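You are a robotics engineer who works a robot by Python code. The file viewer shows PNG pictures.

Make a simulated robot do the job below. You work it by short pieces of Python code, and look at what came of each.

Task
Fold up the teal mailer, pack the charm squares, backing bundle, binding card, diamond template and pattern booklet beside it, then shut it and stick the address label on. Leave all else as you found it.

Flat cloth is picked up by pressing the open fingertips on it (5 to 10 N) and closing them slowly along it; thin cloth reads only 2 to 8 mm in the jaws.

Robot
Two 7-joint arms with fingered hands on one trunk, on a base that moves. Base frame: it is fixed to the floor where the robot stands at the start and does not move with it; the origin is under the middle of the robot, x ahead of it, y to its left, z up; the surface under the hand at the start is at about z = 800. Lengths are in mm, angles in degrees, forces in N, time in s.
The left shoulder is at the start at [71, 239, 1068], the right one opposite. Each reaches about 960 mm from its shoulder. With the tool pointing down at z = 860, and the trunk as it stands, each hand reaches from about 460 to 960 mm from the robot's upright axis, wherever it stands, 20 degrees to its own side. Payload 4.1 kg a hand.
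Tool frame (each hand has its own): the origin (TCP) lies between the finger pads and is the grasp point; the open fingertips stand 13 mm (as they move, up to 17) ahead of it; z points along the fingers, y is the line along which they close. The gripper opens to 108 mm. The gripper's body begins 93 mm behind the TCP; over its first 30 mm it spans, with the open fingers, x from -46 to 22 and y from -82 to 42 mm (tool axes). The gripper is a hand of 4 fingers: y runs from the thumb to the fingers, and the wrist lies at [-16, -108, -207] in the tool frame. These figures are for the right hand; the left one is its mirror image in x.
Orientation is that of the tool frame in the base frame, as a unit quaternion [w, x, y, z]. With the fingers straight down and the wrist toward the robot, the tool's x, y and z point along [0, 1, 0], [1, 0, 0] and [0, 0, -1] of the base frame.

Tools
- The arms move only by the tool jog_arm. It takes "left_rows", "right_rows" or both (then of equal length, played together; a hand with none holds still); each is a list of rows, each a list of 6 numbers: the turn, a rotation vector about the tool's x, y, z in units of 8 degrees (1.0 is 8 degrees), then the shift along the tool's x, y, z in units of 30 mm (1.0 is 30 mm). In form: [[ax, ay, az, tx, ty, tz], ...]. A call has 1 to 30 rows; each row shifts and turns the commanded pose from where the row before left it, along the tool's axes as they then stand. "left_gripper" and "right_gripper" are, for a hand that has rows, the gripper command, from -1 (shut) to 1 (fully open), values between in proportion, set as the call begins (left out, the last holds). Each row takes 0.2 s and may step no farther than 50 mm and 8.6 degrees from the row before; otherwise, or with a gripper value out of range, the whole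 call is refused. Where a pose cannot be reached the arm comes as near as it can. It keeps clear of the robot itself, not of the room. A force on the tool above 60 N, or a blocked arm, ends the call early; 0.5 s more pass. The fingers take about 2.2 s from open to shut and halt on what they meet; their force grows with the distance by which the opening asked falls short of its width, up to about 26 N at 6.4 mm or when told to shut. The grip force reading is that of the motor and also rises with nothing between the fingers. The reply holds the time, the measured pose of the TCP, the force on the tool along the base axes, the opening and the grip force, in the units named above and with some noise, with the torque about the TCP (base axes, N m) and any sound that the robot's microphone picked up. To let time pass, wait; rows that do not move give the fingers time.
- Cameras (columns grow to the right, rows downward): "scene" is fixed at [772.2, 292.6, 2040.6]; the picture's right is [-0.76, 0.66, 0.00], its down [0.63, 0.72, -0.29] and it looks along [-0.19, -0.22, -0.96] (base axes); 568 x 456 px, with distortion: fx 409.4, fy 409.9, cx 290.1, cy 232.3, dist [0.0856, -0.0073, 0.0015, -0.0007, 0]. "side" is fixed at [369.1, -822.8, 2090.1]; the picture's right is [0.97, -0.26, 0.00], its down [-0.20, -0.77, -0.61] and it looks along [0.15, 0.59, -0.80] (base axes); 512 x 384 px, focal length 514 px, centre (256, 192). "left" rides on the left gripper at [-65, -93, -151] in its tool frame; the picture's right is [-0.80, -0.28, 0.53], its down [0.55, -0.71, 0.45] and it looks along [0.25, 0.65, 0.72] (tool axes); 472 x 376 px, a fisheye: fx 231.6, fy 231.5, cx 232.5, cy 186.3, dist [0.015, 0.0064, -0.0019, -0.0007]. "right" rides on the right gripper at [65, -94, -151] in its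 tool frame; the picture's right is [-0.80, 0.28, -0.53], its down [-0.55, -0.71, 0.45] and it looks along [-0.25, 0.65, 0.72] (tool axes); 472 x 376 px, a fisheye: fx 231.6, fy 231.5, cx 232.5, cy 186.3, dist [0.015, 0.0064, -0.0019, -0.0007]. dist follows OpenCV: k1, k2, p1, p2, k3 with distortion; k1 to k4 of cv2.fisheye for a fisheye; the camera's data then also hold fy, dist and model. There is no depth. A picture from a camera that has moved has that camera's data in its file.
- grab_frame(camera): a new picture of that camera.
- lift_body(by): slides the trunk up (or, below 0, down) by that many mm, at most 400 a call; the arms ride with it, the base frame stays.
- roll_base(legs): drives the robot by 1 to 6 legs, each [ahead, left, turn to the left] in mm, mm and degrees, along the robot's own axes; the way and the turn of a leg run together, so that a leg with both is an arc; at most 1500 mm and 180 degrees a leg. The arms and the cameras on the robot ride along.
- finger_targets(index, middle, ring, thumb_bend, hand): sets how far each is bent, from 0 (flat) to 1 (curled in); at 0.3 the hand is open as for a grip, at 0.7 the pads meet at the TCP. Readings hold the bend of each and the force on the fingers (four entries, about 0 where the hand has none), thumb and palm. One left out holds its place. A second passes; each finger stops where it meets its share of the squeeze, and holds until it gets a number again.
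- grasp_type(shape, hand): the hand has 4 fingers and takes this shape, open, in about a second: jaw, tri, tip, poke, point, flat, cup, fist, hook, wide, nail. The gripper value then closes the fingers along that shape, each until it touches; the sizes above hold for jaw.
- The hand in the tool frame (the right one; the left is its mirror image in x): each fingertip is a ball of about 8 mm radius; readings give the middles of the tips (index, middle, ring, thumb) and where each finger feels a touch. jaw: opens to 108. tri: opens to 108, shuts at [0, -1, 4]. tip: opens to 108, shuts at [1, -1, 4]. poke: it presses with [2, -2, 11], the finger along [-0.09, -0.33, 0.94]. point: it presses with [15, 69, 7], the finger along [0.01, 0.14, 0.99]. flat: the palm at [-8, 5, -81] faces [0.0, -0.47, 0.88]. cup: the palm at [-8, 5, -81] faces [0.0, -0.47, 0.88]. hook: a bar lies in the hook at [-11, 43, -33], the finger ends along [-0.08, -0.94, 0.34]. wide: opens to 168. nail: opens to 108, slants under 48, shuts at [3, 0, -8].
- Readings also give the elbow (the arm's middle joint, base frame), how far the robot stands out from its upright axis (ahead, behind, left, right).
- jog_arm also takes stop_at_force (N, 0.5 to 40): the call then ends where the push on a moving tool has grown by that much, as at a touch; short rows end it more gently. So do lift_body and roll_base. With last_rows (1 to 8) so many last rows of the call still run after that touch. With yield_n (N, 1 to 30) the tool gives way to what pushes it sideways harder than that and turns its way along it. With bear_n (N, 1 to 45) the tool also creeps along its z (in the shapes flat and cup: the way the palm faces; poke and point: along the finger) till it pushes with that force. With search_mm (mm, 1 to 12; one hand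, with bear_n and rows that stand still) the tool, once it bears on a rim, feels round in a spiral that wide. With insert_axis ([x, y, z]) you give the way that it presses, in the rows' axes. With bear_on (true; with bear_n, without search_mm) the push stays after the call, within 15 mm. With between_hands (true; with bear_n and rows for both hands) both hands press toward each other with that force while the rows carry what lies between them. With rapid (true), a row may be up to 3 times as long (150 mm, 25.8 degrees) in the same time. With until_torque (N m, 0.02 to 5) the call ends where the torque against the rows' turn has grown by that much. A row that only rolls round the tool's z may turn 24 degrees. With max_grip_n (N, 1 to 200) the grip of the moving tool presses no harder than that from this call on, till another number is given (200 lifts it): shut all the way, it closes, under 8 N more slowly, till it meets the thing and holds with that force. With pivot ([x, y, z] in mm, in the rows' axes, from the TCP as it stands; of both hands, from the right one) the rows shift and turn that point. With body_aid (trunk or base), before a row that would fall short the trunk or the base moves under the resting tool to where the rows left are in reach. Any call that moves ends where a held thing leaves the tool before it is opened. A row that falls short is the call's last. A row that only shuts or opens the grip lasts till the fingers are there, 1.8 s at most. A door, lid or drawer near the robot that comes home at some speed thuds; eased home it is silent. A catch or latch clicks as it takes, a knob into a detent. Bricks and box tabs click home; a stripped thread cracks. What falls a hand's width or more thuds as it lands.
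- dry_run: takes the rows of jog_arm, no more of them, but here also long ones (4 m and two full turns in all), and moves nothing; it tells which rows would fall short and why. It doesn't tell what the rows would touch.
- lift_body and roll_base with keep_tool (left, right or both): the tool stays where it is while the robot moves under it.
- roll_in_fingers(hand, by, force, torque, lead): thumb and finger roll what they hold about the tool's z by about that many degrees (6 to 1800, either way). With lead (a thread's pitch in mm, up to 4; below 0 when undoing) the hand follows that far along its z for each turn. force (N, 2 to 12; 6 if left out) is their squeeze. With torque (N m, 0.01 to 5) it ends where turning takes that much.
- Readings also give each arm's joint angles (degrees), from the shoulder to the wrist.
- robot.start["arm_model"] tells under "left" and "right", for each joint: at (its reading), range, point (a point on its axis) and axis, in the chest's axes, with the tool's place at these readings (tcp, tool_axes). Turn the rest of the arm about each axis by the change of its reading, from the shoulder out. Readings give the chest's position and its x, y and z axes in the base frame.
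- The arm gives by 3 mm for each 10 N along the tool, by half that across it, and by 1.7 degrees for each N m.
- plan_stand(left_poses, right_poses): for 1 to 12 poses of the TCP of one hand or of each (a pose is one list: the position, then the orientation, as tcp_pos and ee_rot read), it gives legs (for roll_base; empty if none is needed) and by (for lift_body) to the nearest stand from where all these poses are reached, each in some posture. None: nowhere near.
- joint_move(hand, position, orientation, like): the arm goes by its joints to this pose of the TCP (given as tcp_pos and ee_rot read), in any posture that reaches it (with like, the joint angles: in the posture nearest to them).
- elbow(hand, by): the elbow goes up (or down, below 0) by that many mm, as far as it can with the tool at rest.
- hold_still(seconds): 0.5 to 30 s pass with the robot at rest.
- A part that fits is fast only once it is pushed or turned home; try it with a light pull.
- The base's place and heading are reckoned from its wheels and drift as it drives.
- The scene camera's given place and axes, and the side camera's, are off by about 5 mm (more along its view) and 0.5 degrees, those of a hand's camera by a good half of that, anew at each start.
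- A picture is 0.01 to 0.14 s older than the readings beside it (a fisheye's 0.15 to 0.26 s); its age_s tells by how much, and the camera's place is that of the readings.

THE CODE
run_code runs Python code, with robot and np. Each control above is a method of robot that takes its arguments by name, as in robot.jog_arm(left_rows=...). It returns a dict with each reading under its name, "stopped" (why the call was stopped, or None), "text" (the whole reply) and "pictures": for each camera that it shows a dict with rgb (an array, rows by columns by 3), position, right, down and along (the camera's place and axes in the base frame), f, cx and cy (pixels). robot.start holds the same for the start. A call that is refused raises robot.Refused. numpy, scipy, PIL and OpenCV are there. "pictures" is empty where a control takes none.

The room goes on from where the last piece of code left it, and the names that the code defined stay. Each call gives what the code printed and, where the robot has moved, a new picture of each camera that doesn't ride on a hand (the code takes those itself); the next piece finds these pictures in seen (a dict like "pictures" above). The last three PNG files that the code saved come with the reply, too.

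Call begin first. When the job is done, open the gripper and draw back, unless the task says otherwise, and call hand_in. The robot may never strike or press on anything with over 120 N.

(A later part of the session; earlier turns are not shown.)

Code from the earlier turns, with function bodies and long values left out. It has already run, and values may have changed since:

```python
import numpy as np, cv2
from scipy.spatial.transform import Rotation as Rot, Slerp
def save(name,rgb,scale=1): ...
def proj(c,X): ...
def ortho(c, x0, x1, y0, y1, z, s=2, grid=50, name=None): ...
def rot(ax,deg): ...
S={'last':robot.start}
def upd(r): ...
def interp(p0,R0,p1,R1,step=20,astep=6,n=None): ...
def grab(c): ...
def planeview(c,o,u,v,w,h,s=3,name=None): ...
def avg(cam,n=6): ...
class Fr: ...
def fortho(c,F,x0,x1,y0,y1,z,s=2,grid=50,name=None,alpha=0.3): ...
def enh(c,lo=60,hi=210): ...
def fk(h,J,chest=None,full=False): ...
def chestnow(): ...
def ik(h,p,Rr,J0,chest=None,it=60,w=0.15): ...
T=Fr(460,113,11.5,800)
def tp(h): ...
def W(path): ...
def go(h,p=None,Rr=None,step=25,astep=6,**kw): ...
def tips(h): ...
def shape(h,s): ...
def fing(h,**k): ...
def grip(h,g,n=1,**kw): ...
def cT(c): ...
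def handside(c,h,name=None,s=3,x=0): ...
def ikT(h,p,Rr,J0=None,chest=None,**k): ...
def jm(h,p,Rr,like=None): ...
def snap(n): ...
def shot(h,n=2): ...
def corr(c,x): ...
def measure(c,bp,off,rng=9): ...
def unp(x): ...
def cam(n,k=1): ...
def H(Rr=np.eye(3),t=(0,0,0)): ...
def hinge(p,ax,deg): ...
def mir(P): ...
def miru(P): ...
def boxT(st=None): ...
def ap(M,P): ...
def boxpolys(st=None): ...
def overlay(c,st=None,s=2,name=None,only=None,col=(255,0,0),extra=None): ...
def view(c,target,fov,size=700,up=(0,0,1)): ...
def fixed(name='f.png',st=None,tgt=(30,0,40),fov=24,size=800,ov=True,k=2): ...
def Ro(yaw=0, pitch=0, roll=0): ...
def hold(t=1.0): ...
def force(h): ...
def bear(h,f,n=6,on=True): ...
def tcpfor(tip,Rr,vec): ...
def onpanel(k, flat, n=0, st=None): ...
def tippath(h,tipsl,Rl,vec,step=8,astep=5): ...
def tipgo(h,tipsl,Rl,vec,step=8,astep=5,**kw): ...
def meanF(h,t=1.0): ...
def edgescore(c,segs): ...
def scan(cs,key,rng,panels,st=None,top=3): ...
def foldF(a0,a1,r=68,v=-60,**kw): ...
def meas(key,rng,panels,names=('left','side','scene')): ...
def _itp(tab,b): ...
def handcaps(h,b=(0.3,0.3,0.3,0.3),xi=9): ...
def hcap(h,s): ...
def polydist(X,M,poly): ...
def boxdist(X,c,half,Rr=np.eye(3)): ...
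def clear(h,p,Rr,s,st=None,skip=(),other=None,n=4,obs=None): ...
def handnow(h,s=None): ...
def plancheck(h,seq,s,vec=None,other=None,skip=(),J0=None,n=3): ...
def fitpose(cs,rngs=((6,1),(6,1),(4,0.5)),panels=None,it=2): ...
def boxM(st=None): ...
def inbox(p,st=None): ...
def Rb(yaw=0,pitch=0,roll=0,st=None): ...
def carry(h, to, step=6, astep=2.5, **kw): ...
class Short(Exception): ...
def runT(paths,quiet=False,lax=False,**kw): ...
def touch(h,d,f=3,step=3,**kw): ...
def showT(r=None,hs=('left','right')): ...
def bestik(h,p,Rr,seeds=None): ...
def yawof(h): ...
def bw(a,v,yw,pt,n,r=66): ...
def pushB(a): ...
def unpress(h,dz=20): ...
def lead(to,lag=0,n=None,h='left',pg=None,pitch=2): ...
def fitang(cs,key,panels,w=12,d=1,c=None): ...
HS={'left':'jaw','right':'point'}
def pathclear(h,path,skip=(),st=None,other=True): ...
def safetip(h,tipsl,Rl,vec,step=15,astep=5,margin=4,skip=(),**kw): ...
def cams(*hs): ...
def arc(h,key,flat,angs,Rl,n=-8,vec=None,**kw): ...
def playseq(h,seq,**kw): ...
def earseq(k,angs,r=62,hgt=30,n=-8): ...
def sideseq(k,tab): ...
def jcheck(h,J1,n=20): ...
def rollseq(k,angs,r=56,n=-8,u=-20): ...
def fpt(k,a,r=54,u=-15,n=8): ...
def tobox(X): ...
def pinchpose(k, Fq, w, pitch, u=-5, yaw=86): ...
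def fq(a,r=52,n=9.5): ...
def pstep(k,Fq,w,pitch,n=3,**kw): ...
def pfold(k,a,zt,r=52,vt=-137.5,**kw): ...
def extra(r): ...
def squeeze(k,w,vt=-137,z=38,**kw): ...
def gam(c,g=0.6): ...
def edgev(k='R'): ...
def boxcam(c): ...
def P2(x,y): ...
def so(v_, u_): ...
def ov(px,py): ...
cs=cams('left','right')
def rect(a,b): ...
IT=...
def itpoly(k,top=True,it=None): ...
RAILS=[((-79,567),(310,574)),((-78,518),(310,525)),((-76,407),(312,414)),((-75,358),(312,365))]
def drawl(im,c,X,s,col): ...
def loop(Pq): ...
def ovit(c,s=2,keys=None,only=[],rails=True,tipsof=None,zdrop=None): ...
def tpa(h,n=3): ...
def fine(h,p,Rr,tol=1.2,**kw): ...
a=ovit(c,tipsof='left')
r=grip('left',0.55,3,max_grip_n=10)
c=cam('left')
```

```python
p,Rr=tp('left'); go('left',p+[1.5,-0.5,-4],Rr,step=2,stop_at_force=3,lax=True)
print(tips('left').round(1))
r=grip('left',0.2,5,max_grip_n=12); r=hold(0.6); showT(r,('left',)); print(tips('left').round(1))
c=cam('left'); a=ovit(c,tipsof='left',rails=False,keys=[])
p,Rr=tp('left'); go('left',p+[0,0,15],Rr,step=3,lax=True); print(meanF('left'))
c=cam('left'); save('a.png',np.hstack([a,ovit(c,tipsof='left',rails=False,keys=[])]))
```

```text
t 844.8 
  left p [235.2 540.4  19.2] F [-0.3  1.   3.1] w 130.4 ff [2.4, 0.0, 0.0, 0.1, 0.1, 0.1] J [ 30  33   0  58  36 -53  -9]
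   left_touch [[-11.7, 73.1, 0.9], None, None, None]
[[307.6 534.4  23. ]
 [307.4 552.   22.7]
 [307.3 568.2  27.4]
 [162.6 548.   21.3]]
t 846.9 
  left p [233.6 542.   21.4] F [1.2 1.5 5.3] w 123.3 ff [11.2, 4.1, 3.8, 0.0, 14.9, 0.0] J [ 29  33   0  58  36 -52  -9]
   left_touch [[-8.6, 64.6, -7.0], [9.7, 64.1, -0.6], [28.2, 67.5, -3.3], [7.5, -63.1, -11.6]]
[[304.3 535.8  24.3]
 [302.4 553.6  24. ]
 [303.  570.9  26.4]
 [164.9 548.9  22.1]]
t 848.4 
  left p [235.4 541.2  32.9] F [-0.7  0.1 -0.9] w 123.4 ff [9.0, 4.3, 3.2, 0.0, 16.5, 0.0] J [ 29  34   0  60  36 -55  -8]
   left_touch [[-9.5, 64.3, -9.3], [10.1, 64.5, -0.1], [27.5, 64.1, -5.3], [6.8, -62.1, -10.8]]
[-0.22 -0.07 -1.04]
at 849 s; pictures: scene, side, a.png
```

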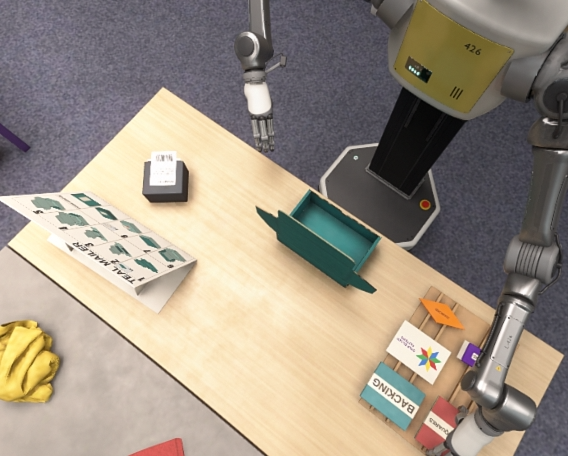

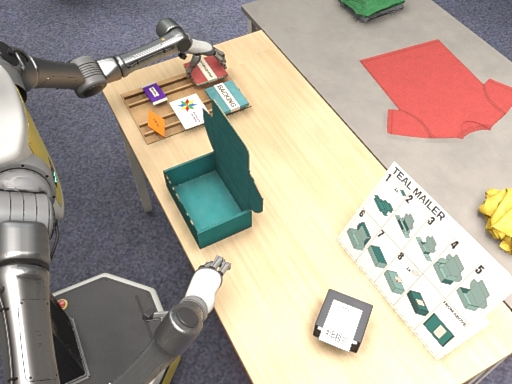

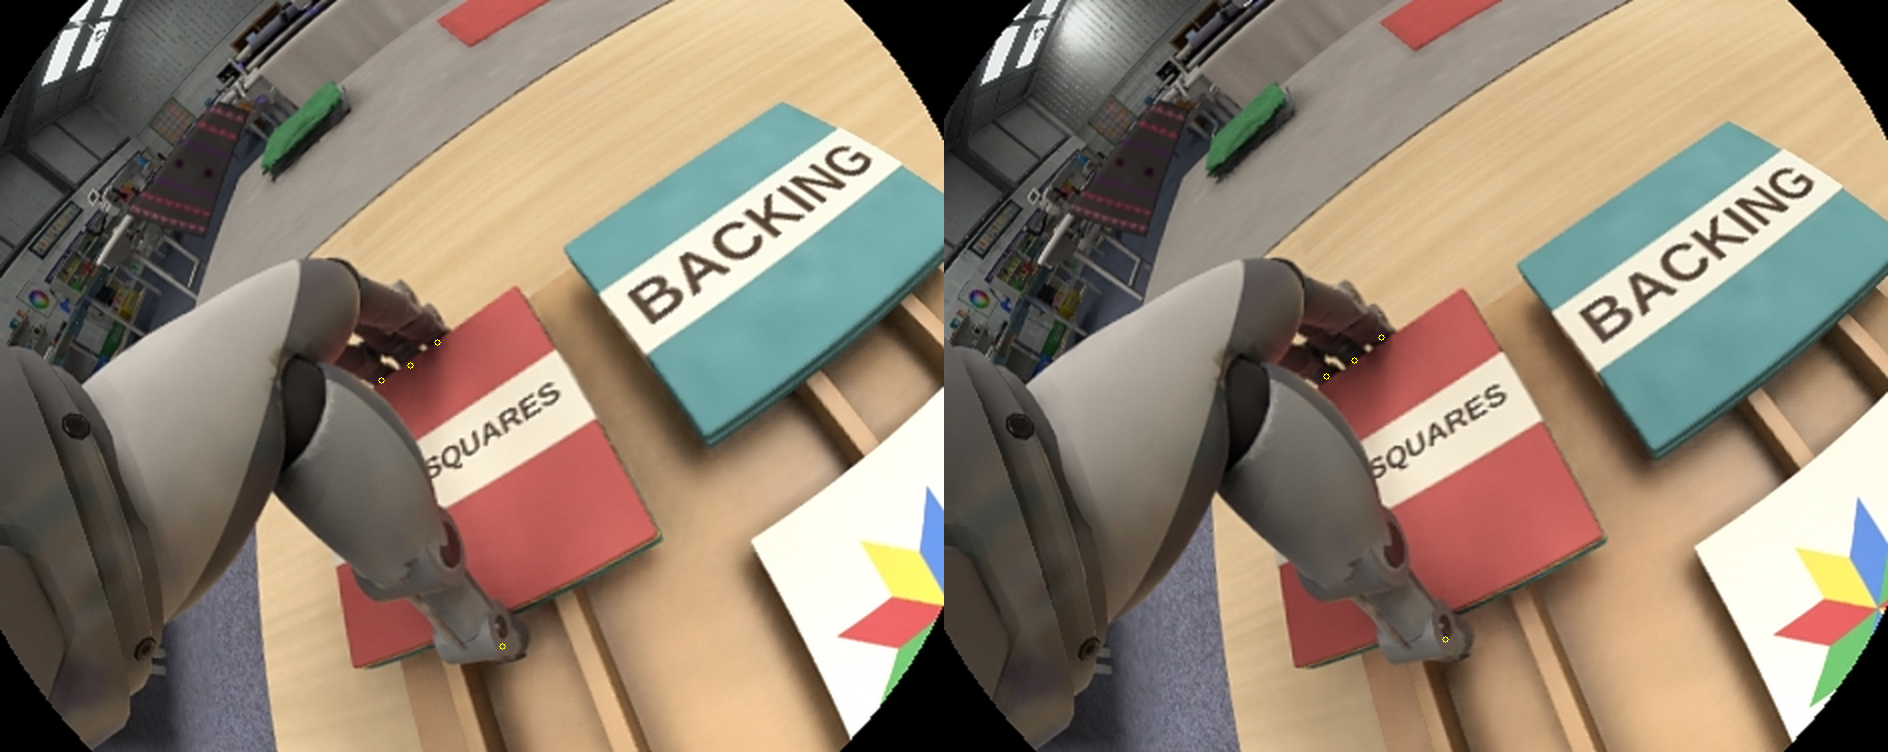

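```python
HS['left']=(0.27,0.26,0.24,0.03)
def way(pts,step=20,astep=5,h='left'):
    p0,R0=tp(h); path=[]
    for p,Rr in pts:
        path+=interp(p0,R0,np.array(p,float),Rr,step,astep); p0,R0=np.array(p,float),Rr
    return path
tgt=inbox([-6,0,125])
pts=[([235,541,90],Ro(1.3,1)),([20,380,135],Ro(-40,1)),([-15,220,135],Rb(-87,1)),(tgt,Rb(-87,1))]
path=way(pts); print(len(path),pathclear('left',path))
for z in (125,60,10): print(z,clear('left',inbox([-6,0,z]),Rb(-87,1),HS['left']))
J=S['last']['left_joint angles']
for p,Rr in path[::4]+[(inbox([-6,0,10]),Rb(-87,1))]:
    J,e,m=ikT('left',p,Rr,J); print(p.round(),J.round(),round(e,1),round(m))
```

```text
39 (-6, 'mid3', 'tray', 0, 39)
125 [(24, 'wrist', 'tuck'), (45, 'palm', 'lid'), (50, 'th3', 'Li'), (50, 'th3', 'Ls')]
60 [(22, 'wrist', 'tuck'), (23, 'wrist', 'lid'), (25, 'wrist', 'DL'), (31, 'th3', 'Li')]
10 [(-1, 'mid3', 'base'), (2, 'mid3', 'table'), (21, 'wrist', 'DL'), (21, 'wrist', 'lid')]
[235. 541.  52.] [ 29.  40.  -9.  62.  42. -53.  -1.] 0.0 60
[204. 518.  96.] [ 24.  51. -18.  79.  50. -54.   7.] 0.0 61
[143. 472. 109.] [ 17.  63. -26.  97.  58. -48.  10.] 0.0 47
[ 81. 426. 122.] [ 14.  73. -33. 110.  63. -41.   9.] 0.0 34
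[ 20. 380. 135.] [ 12.  82. -38. 122.  65. -35.   6.] 0.0 22
[  6. 316. 135.] [ 20.  79. -43. 125.  76. -39. -13.] 0.0 19
[ -8. 252. 135.] [ 27.  72. -46. 126.  84. -48. -28.] 0.0 18
[-13. 183. 133.] [ 34.  64. -52. 126.  81. -53. -28.] 0.0 18
[ -9. 108. 130.] [ 39.  55. -58. 126.  71. -54. -16.] 0.0 18
[ -5.  33. 127.] [ 44.  46. -64. 123.  64. -55.  -7.] 0.0 21
[-3. -4. 10.] [ 36.  34. -67. 107.  56. -51. -15.] 0.0 37
at 849 s; pictures: none, as the robot has not moved
```

```python
runT({'left':way(pts[:2],15,4)}); 
runT({'left':way(pts[2:],15,4)})
c=cam('left'); save('a.png',overlay(gam(c),only=['base','F','B','L','R']))
fixed('b.png',tgt=(0,0,60),fov=22,ov=False)
```

```text
t 854.5 
  left p [ 21.8 376.7 136. ] F [ 0.7 -0.9 -1.3] w 122.8 ff [8.1, 4.4, 1.7, 0.1, 14.5, 0.0] J [  1  40   4 122  58 -82 -17]
   left_touch [[-8.4, 63.9, -8.1], [8.8, 63.5, 0.6], [27.2, 63.3, -6.8], [7.8, -62.7, -9.9]]
t 860.6 
  left p [ -4.6  -3.4 127.1] F [ 0.3  0.3 -1.5] w 124.3 ff [7.8, 4.9, 2.7, 0.0, 15.5, 0.1] J [ 25  18 -35 120  52 -89 -23]
   left_touch [[-8.2, 65.0, -9.0], [9.2, 63.7, 0.3], [26.6, 65.1, -5.9], [8.1, -62.1, -9.0]]
at 861 s; pictures: scene, side, a.png, b.png
```

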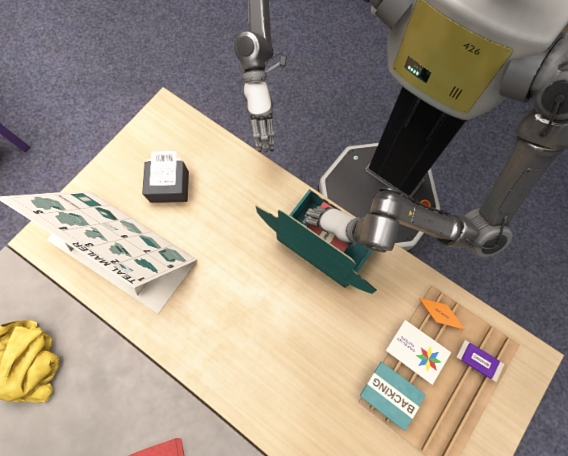

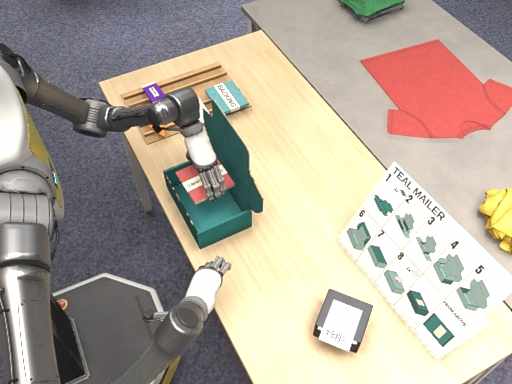

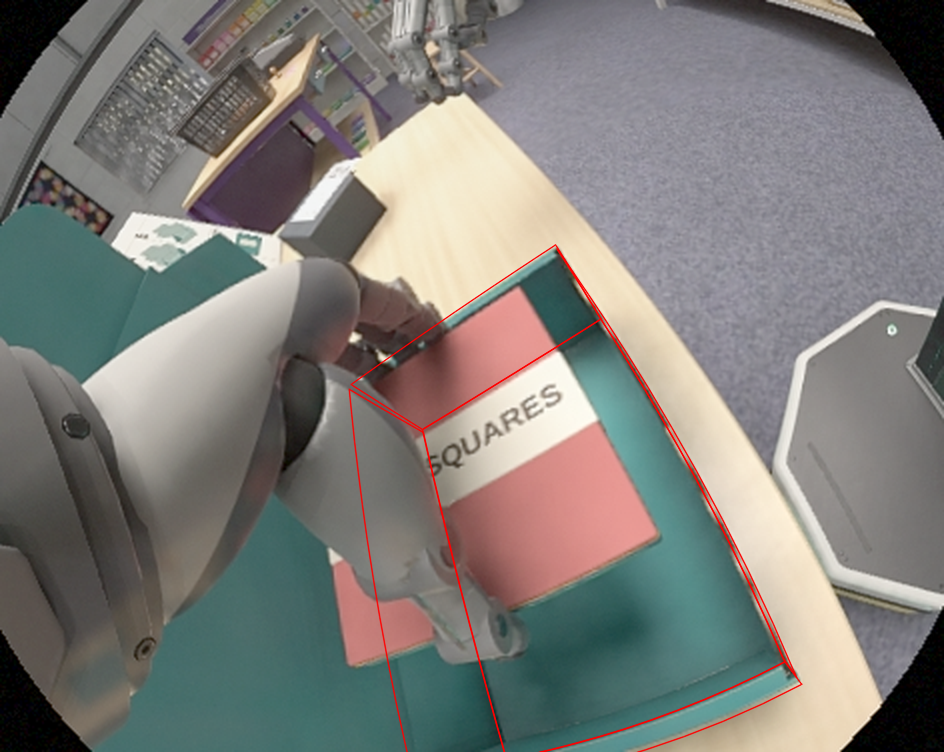

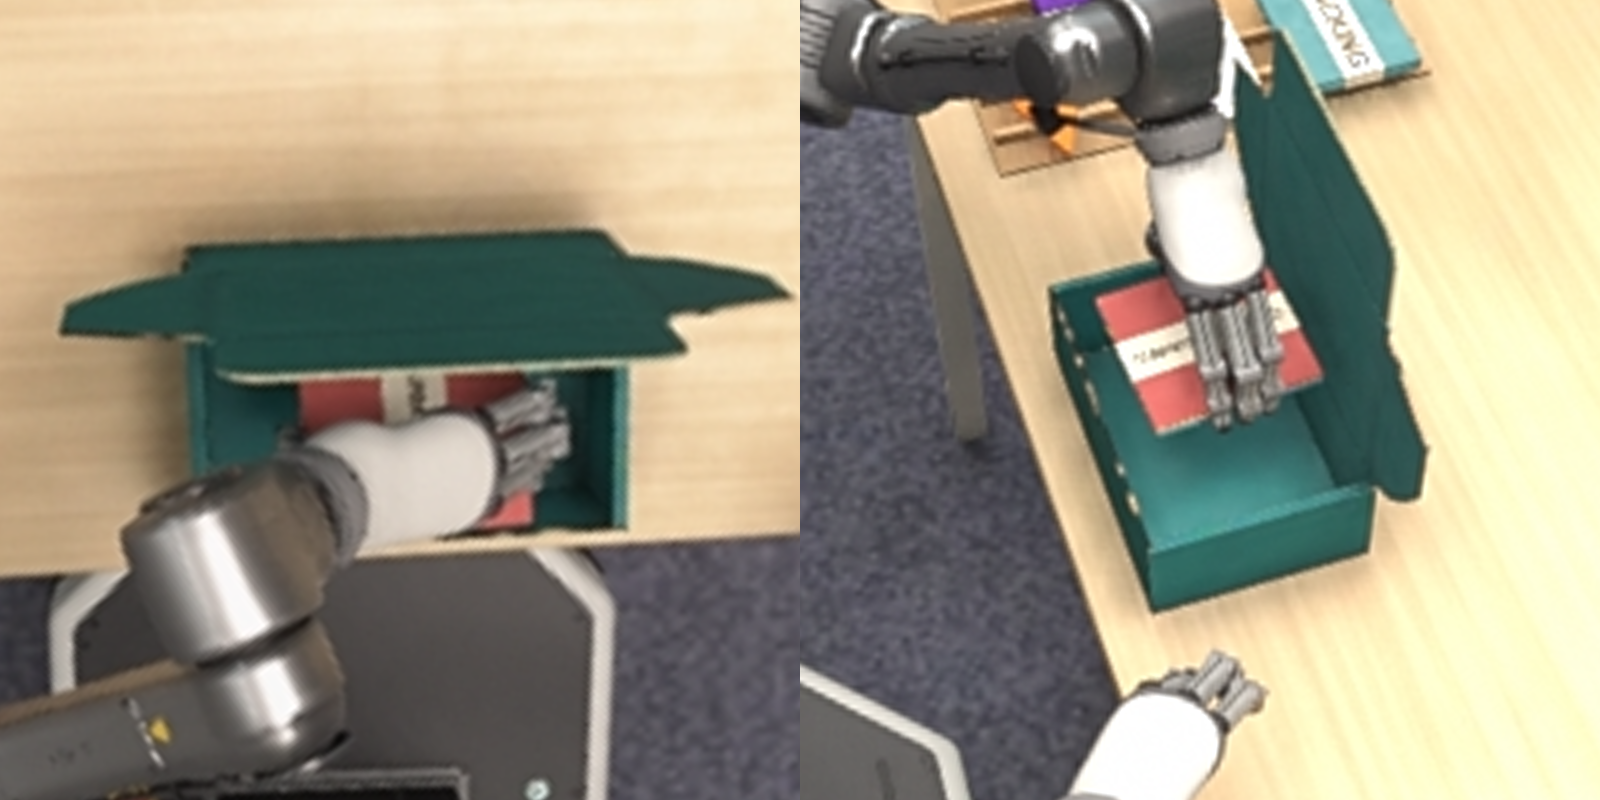

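```python
go('left',inbox([-4,0,30]),Rb(-89,1),step=8,stop_at_force=3)
touch('left',[0,0,-28],2.5,step=2); print(tips('left').round(1))
r=grip('left',0.72,4); showT(r,('left',)); print(extra(r))
p,Rr=tp('left'); go('left',p+[0,0,115],Rr,step=10,stop_at_force=3)
c=cam('left'); save('a.png',overlay(gam(c),only=['base','F','B','L','R']))
```

```text
t 865.1 
  left p [-1.6 -3.5 31.2] F [-0.1  0.  -0.5] w 124.0 ff [7.2, 4.3, 2.7, 0.0, 14.3, 0.0] J [ 20  17 -39 108  49 -78 -34]
   left_touch [[-8.7, 65.0, -8.2], [10.1, 64.0, -1.1], [27.6, 64.9, -5.7], [8.1, -61.9, -8.2]]
t 868.1 STOP: stopped in row 12 (left hand): the force on the tool changed by as much as was asked; the commanded pose now l
  left p [-1.9 -4.6  9.5] F [ 0.7  0.4 -0.4] w 124.2 ff [6.4, 4.5, 3.7, 0.1, 14.4, 0.0] J [ 20  17 -40 105  49 -76 -36]
   left_touch [[-9.3, 64.1, -8.8], [9.8, 65.0, -0.2], [26.2, 64.4, -5.7], [7.6, -63.3, -7.5]]
[[ -6.1 -75.5  11.7]
 [  9.4 -73.9  12.3]
 [ 27.9 -73.2  15.1]
 [  3.2  64.9  12.3]]
t 870.0 
  left p [-1.9 -4.6  9.6] F [-1.3  0.2  0.4] w 144.4 ff [0.0, 0.0, 0.1, 0.0, 0.0, 0.0] J [ 20  17 -40 105  49 -76 -36]
{}
t 875.5 
  left p [ -2.7  -3.2 124.5] F [-0.5 -0.1  0.1] w 144.4 ff [0.1, 0.1, 0.0, 0.0, 0.0, 0.0] J [ 26  19 -36 118  54 -88 -24]
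at 876 s; pictures: scene, side, a.png
```

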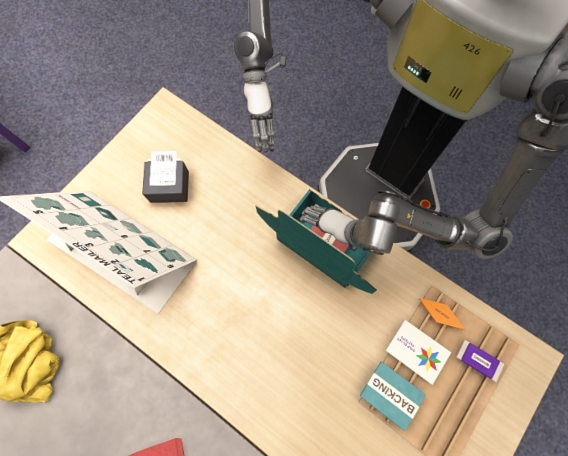

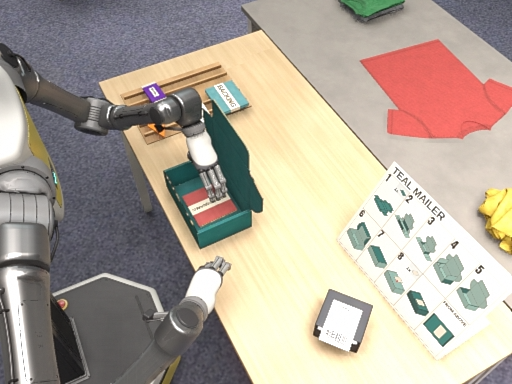

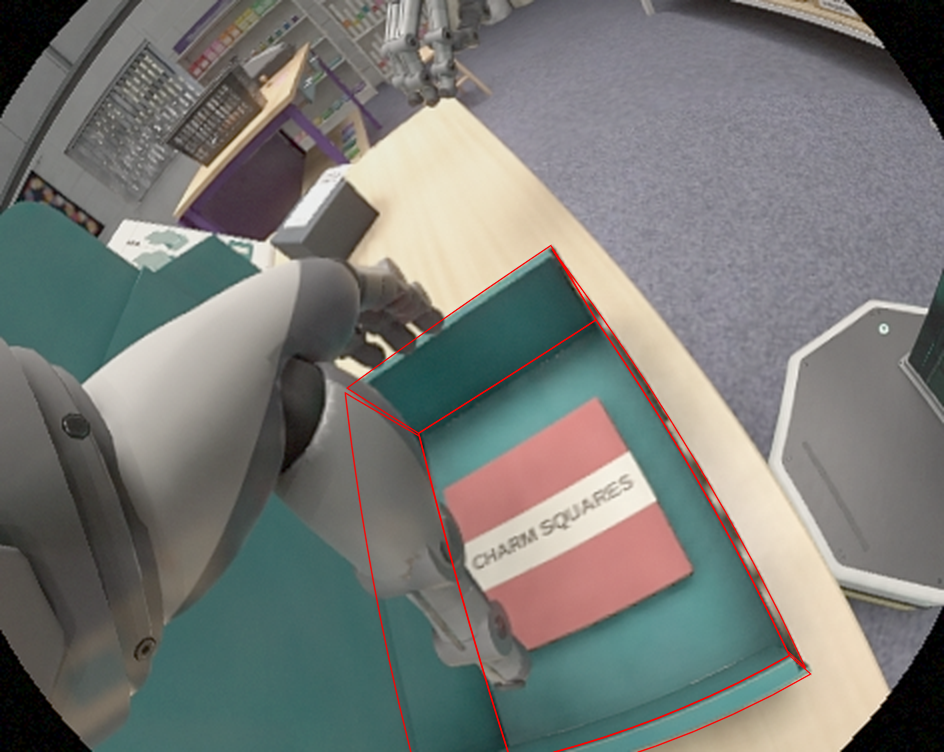

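```python
runT({'left':way([([-15,220,135],Rb(-87,1)),([20,380,135],Ro(-40,1))],20,5)},quiet=True)
grip('left',0.52,1)
go('left',[249,383,70],Ro(1.5,1))
c=cam('left',2); a=ovit(c,tipsof='left',keys=['back','book'])
fine('left',np.array([249,383,60.]),Ro(1.5,1))
go('left',[249,383,27],Ro(1.5,1),step=5,stop_at_force=3)
print(tips('left').round(1))
c=cam('left'); save('a.png',np.hstack([a,ovit(c,tipsof='left',keys=['back','book'])]))
```

```text
t 885.6 
  left p [248.1 381.4  68.9] F [ 0.3  0.6 -0.2] w 127.2 ff [0.0, 0.0, 0.1, 0.1, 0.0, 0.0] J [ 28  24  -6  78  19 -66  12]
t 891.2 
  left p [250.6 382.   27.3] F [ 0.1 -0.  -0.6] w 127.2 ff [0.0, 0.0, 0.1, 0.0, 0.0, 0.0] J [ 28  23  -7  72  18 -60  11]
[[322.3 376.3  30.3]
 [321.8 394.3  30.4]
 [322.6 411.4  33.7]
 [178.7 388.9  30.4]]
at 891 s; pictures: scene, side, a.png
```

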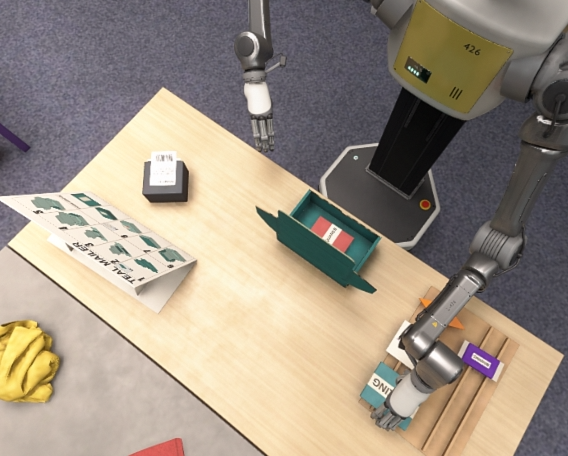

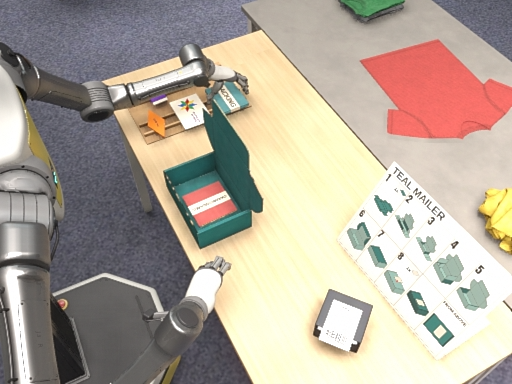

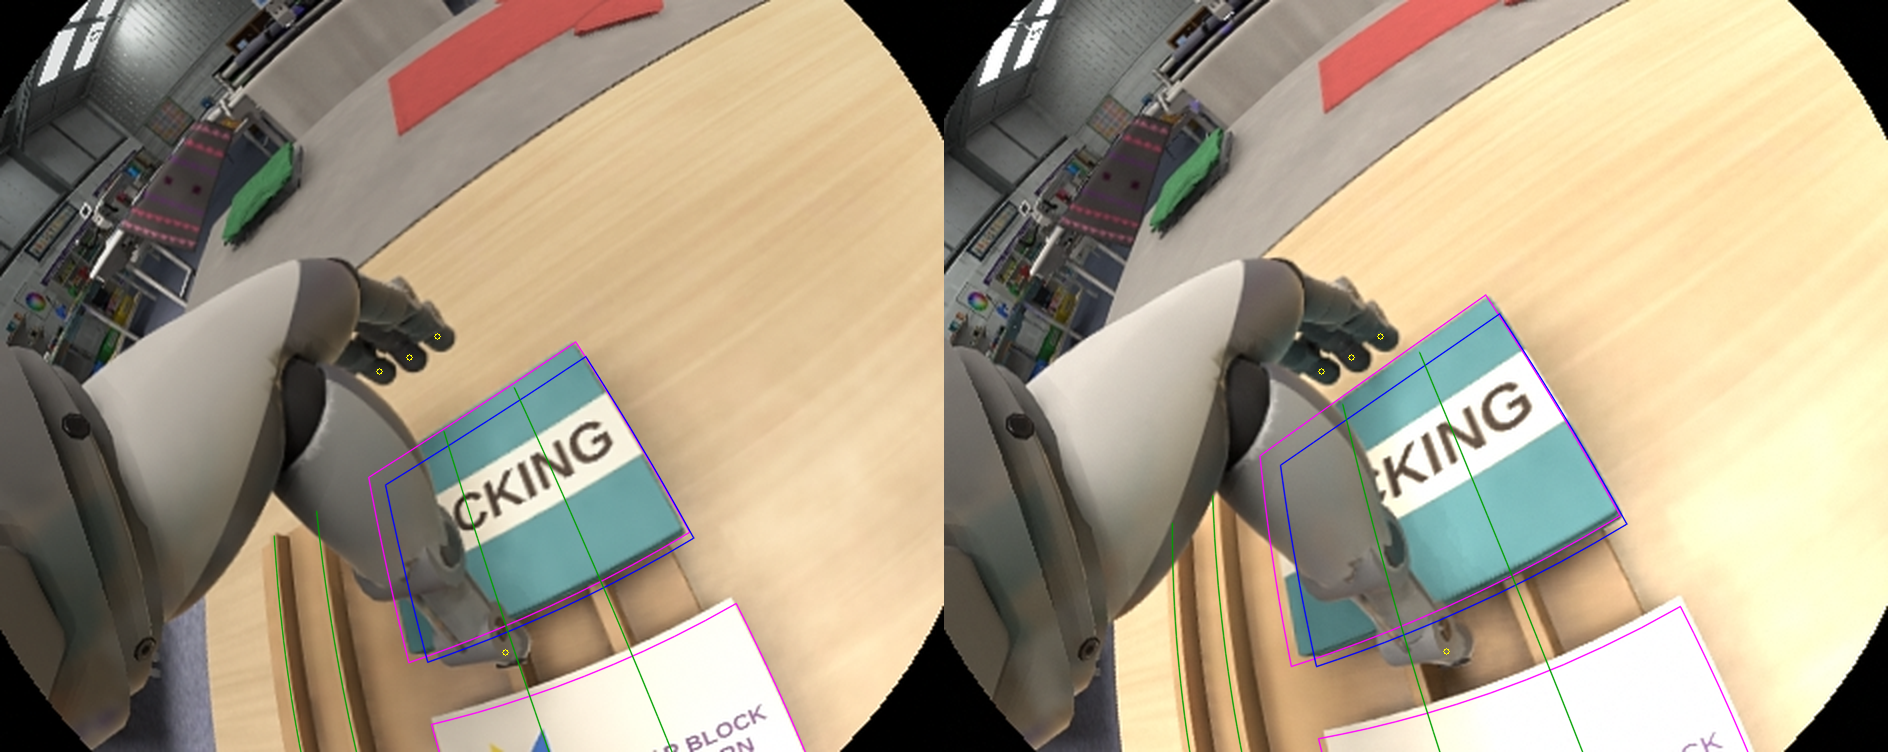

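```python
r=grip('left',0.0,6,max_grip_n=12); r=hold(0.6); showT(r,('left',)); print(tips('left').round(1))
p,Rr=tp('left'); go('left',p+[0,0,15],Rr,step=3,lax=True); print(meanF('left'))
c=cam('left'); save('a.png',ovit(c,tipsof='left',rails=False,keys=[]))
```

```text
t 893.9 
  left p [250.1 382.4  27.5] F [-0.5  0.8  0. ] w 104.2 ff [11.8, 9.3, 3.0, 0.0, 23.5, 0.0] J [ 28  23  -7  72  18 -60  11]
   left_touch [[-8.9, 48.2, 3.7], [9.3, 48.2, 3.8], [28.3, 48.0, 0.5], [6.4, -62.2, -8.3]]
[[303.6 374.5  24.2]
 [302.7 393.4  24.9]
 [302.8 411.7  28.2]
 [182.3 387.7  27. ]]
t 895.4 
  left p [249.4 382.1  40.8] F [-0.2 -0.7 -1.5] w 103.7 ff [10.4, 8.2, 2.1, 0.1, 20.7, 0.1] J [ 28  23  -6  74  18 -62  11]
   left_touch [[-9.5, 45.4, 4.0], [9.1, 46.1, 4.1], [26.9, 46.4, 0.2], [6.7, -63.6, -9.5]]
[-0.   -0.25 -0.92]
at 896 s; pictures: scene, side, a.png
```

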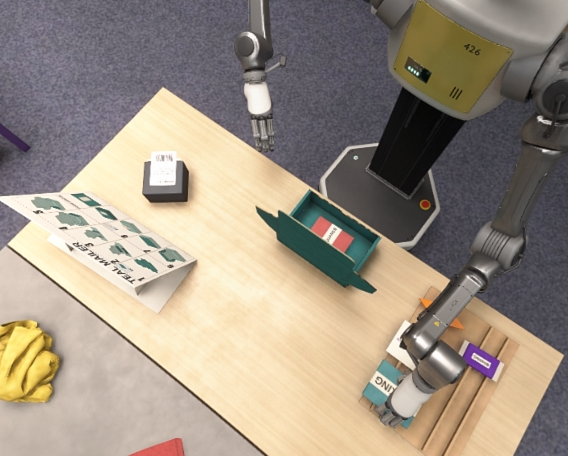

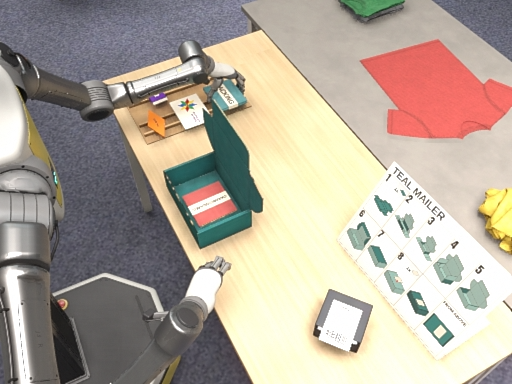

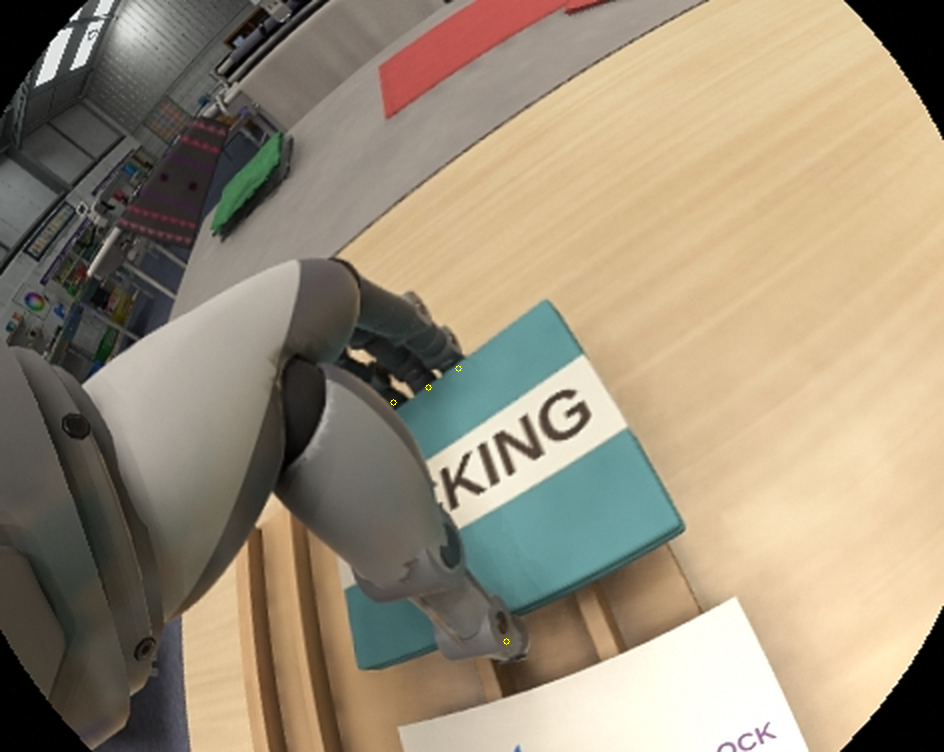

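```python
r=grip('left',0.19,3); showT(r,('left',))
HS['left']=(0.33,0.33,0.33,0.1)
pts=[([240,385,85],Ro(1.3,1)),([20,380,135],Ro(-40,1)),([-15,220,135],Rb(-88,1)),(inbox([-6,-8,115]),Rb(-90,1))]
path=way(pts); print(pathclear('left',path[2:]))
runT({'left':way(pts[:2],15,4)}); 
runT({'left':way(pts[2:],15,4)})
c=cam('left',2); cb=boxcam(c); p,Rr=tp('left')
a=ortho(gam(cb),-110,110,-150,150,86,3,20); b=ortho(gam(cb),-110,110,-150,150,p[2]+6,3,20)
save('a.png',np.vstack([a,b])); print(tobox(p))
```

```text
t 897.5 
  left p [249.4 382.   40.7] F [-0.  -0.5 -0.5] w 104.1 ff [10.9, 8.1, 2.5, 0.0, 21.4, 0.0] J [ 28  23  -6  74  18 -62  11]
   left_touch [[-8.7, 45.3, 4.4], [9.3, 45.5, 4.6], [27.3, 46.5, -0.3], [7.8, -63.1, -9.1]]
(17, 'wrist', 'tuck', 34, 35)
t 902.0 
  left p [ 20.5 382.6 135.8] F [-0.6  0.  -0.5] w 104.5 ff [11.2, 8.5, 2.5, 0.0, 22.1, 0.0] J [  1  41   5 121  60 -81 -18]
   left_touch [[-9.3, 46.1, 4.1], [9.2, 46.0, 4.3], [27.0, 46.0, 0.0], [8.1, -63.1, -7.5]]
t 908.1 
  left p [ -2.  -11.7 116.8] F [ 0.   0.6 -1.2] w 103.6 ff [11.3, 7.9, 2.0, 0.0, 21.1, 0.0] J [ 26  17 -36 117  53 -88 -26]
   left_touch [[-8.8, 46.3, 3.7], [9.2, 46.1, 5.3], [27.5, 46.9, -0.3], [8.2, -62.8, -8.0]]
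[ -4.83531145  -7.34119808 116.8       ]
at 908 s; pictures: scene, side, a.png
```

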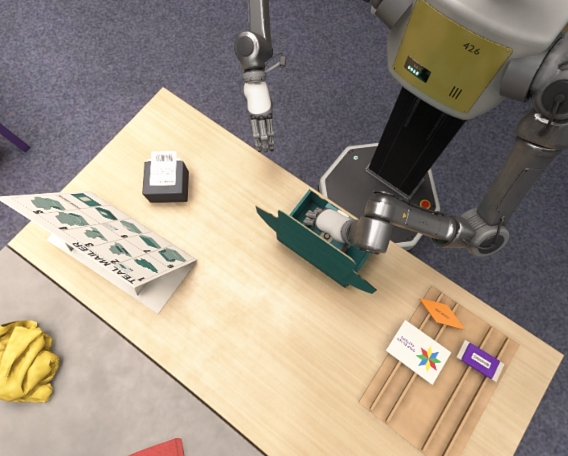

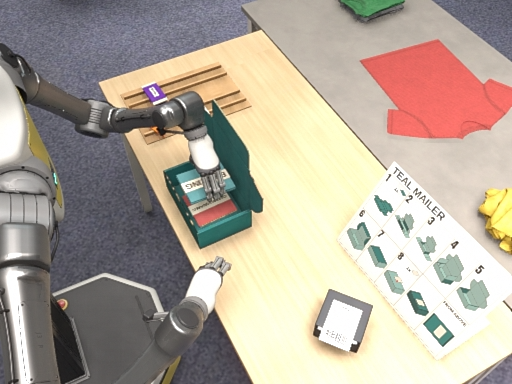

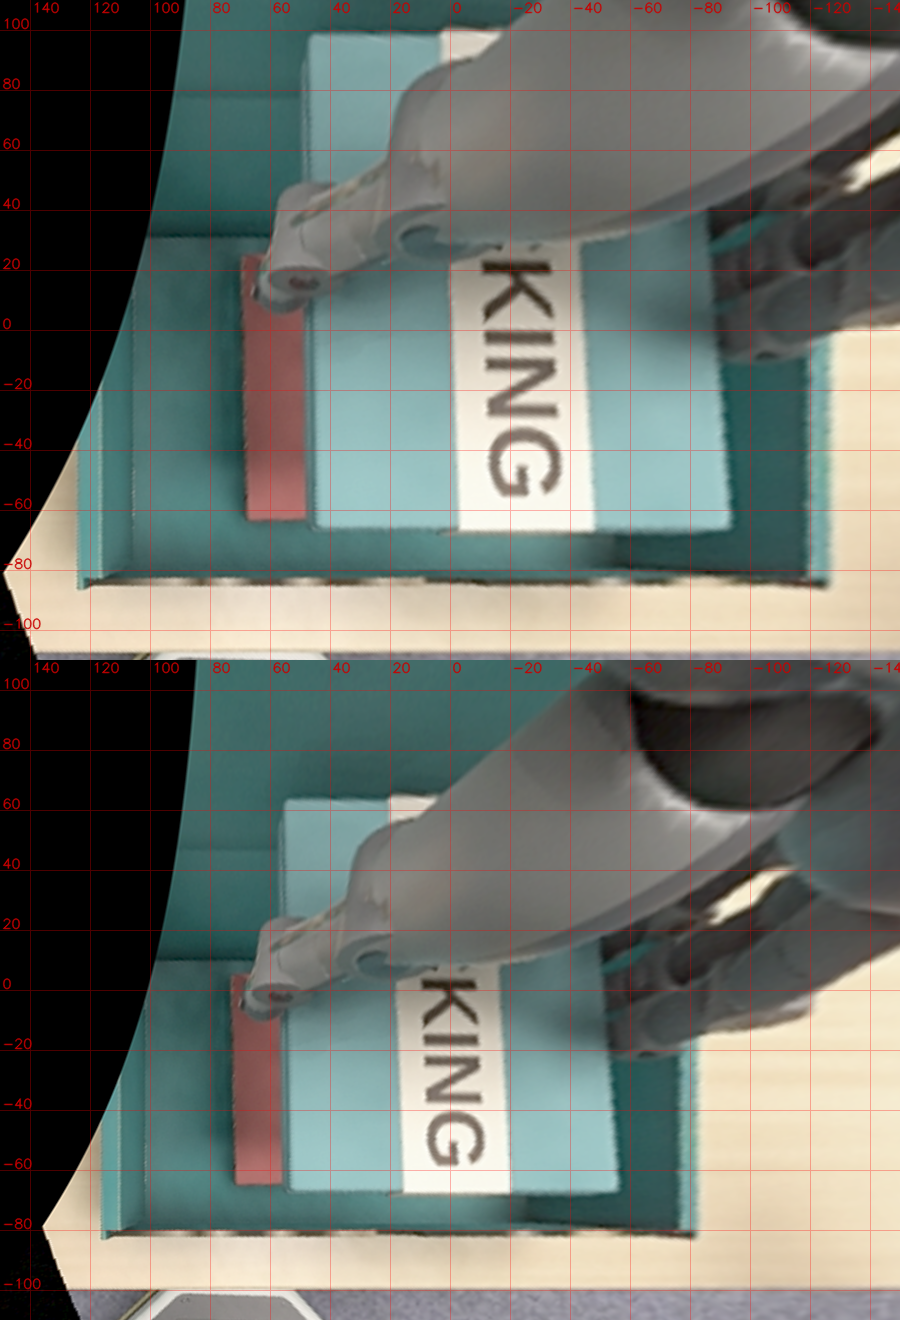

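```python
Rr=rot('y',-4)@Rb(-90,1)
print(clear('left',inbox([-7,-8,28]),Rr,HS['left']))
go('left',inbox([-7,-8,105]),Rr,step=8,quiet=True)
go('left',inbox([-7,-8,45]),Rr,step=6,stop_at_force=3)
touch('left',[0,0,-28],3,step=2); print(tips('left').round(1))
c=cam('left'); a=overlay(gam(c),only=[])
r=grip('left',0.55,4); showT(r,('left',)); print(extra(r))
p,Rr=tp('left'); go('left',p+[0,0,100],Rr,step=10,stop_at_force=3)
c=cam('left'); save('a.png',np.hstack([a,overlay(gam(c),only=[])]))
```

```text
[(13, 'idx3', 'base'), (16, 'idx3', 'table'), (31, 'wrist', 'lid'), (32, 'wrist', 'DL')]
t 911.9 
  left p [ -5.  -13.   43.7] F [-0.6  0.2  0. ] w 104.1 ff [10.4, 8.3, 2.0, 0.0, 20.7, 0.0] J [ 20  18 -41 111  46 -77 -33]
   left_touch [[-7.8, 46.2, 4.4], [9.1, 47.3, 4.5], [26.8, 46.5, 0.5], [8.0, -62.5, -8.7]]
t 914.7 STOP: stopped in row 11 (left hand): the force on the tool changed by as much as was asked; the commanded pose now l
  left p [ -4.1 -14.2  26.6] F [0.4 0.  0.4] w 103.8 ff [10.9, 8.8, 2.2, 0.0, 20.9, 0.1] J [ 20  18 -42 109  46 -75 -35]
   left_touch [[-8.8, 46.7, 4.0], [8.1, 47.0, 5.1], [26.8, 47.6, 0.3], [7.4, -61.8, -8.2]]
[[-11.7 -65.3  23.9]
 [  5.9 -66.5  23.6]
 [ 23.5 -67.4  29.8]
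 [  2.1  54.5  28. ]]
t 917.0 
  left p [ -3.7 -12.7  27.9] F [0.2 0.3 0.1] w 129.3 ff [0.0, 0.0, 0.1, 0.1, 0.1, 0.0] J [ 20  18 -42 109  46 -76 -35]
{}
t 921.5 
  left p [ -4.9 -12.7 126. ] F [-0.1 -0.1  0.3] w 129.3 ff [0.0, 0.0, 0.0, 0.1, 0.0, 0.0] J [ 26  18 -38 120  50 -87 -25]
at 922 s; pictures: scene, side, a.png
```

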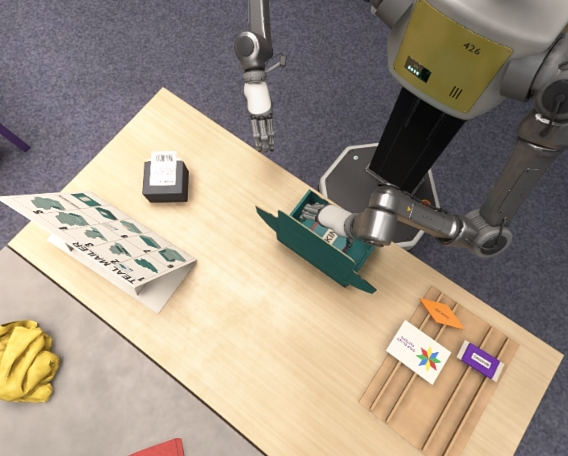

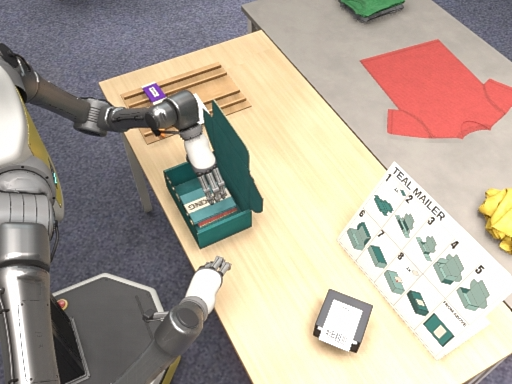

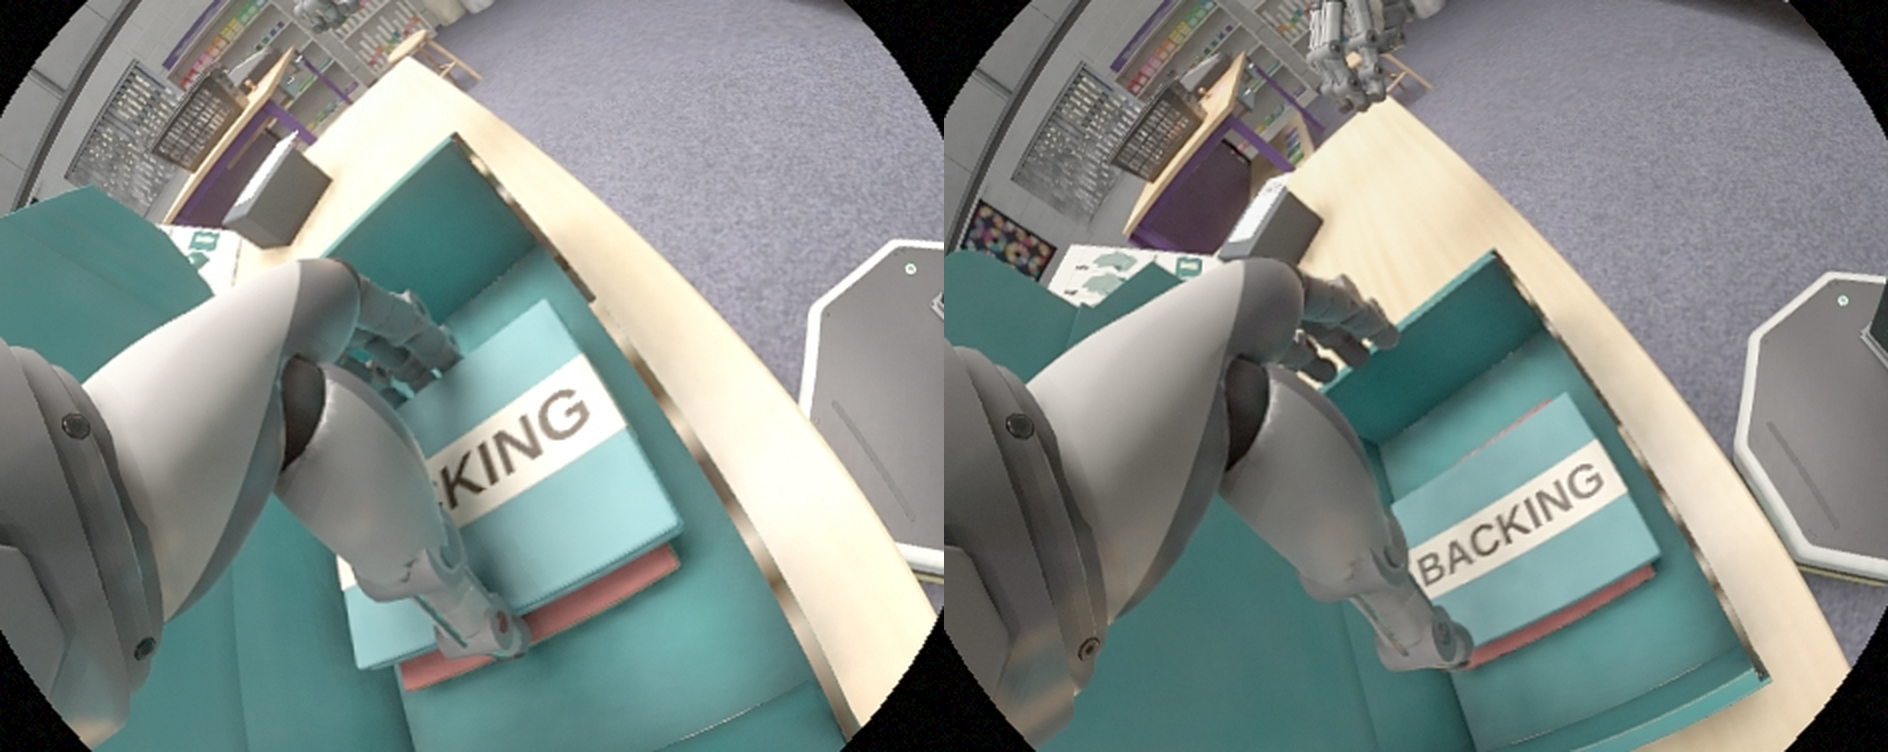

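```python
runT({'left':way([([-15,220,135],Rb(-87,1)),([20,380,135],Ro(-40,1))],20,5)},quiet=True)
shape('left','jaw'); grip('left',0.45,1); HS['left']='jaw'
go('left',[27,539,70],Ro(4.5,0))
fine('left',np.array([27,539,60.]),Ro(4.5,0))
c=cam('left',2); a=ovit(c,tipsof='left',keys=['bind','book','dia'])
b=ortho(gam(c),-40,100,460,600,26,5,10)
print(tips('left').round(1)); save('a.png',a); save('b.png',b)
```

```text
t 930.5 
  left p [ 23.4 539.8  68.4] F [1.1 0.2 0.3] w 77.7 ff [0.0, 0.1, 0.1, 0.0, 0.0, 0.1] J [ -3  34  13 107  33 -71   3]
[[ 74.5 532.7  56.8]
 [ 73.  550.7  57.1]
 [ 73.6 569.5  60.8]
 [-20.4 539.3  57.7]]
at 934 s; pictures: scene, side, a.png, b.png
```

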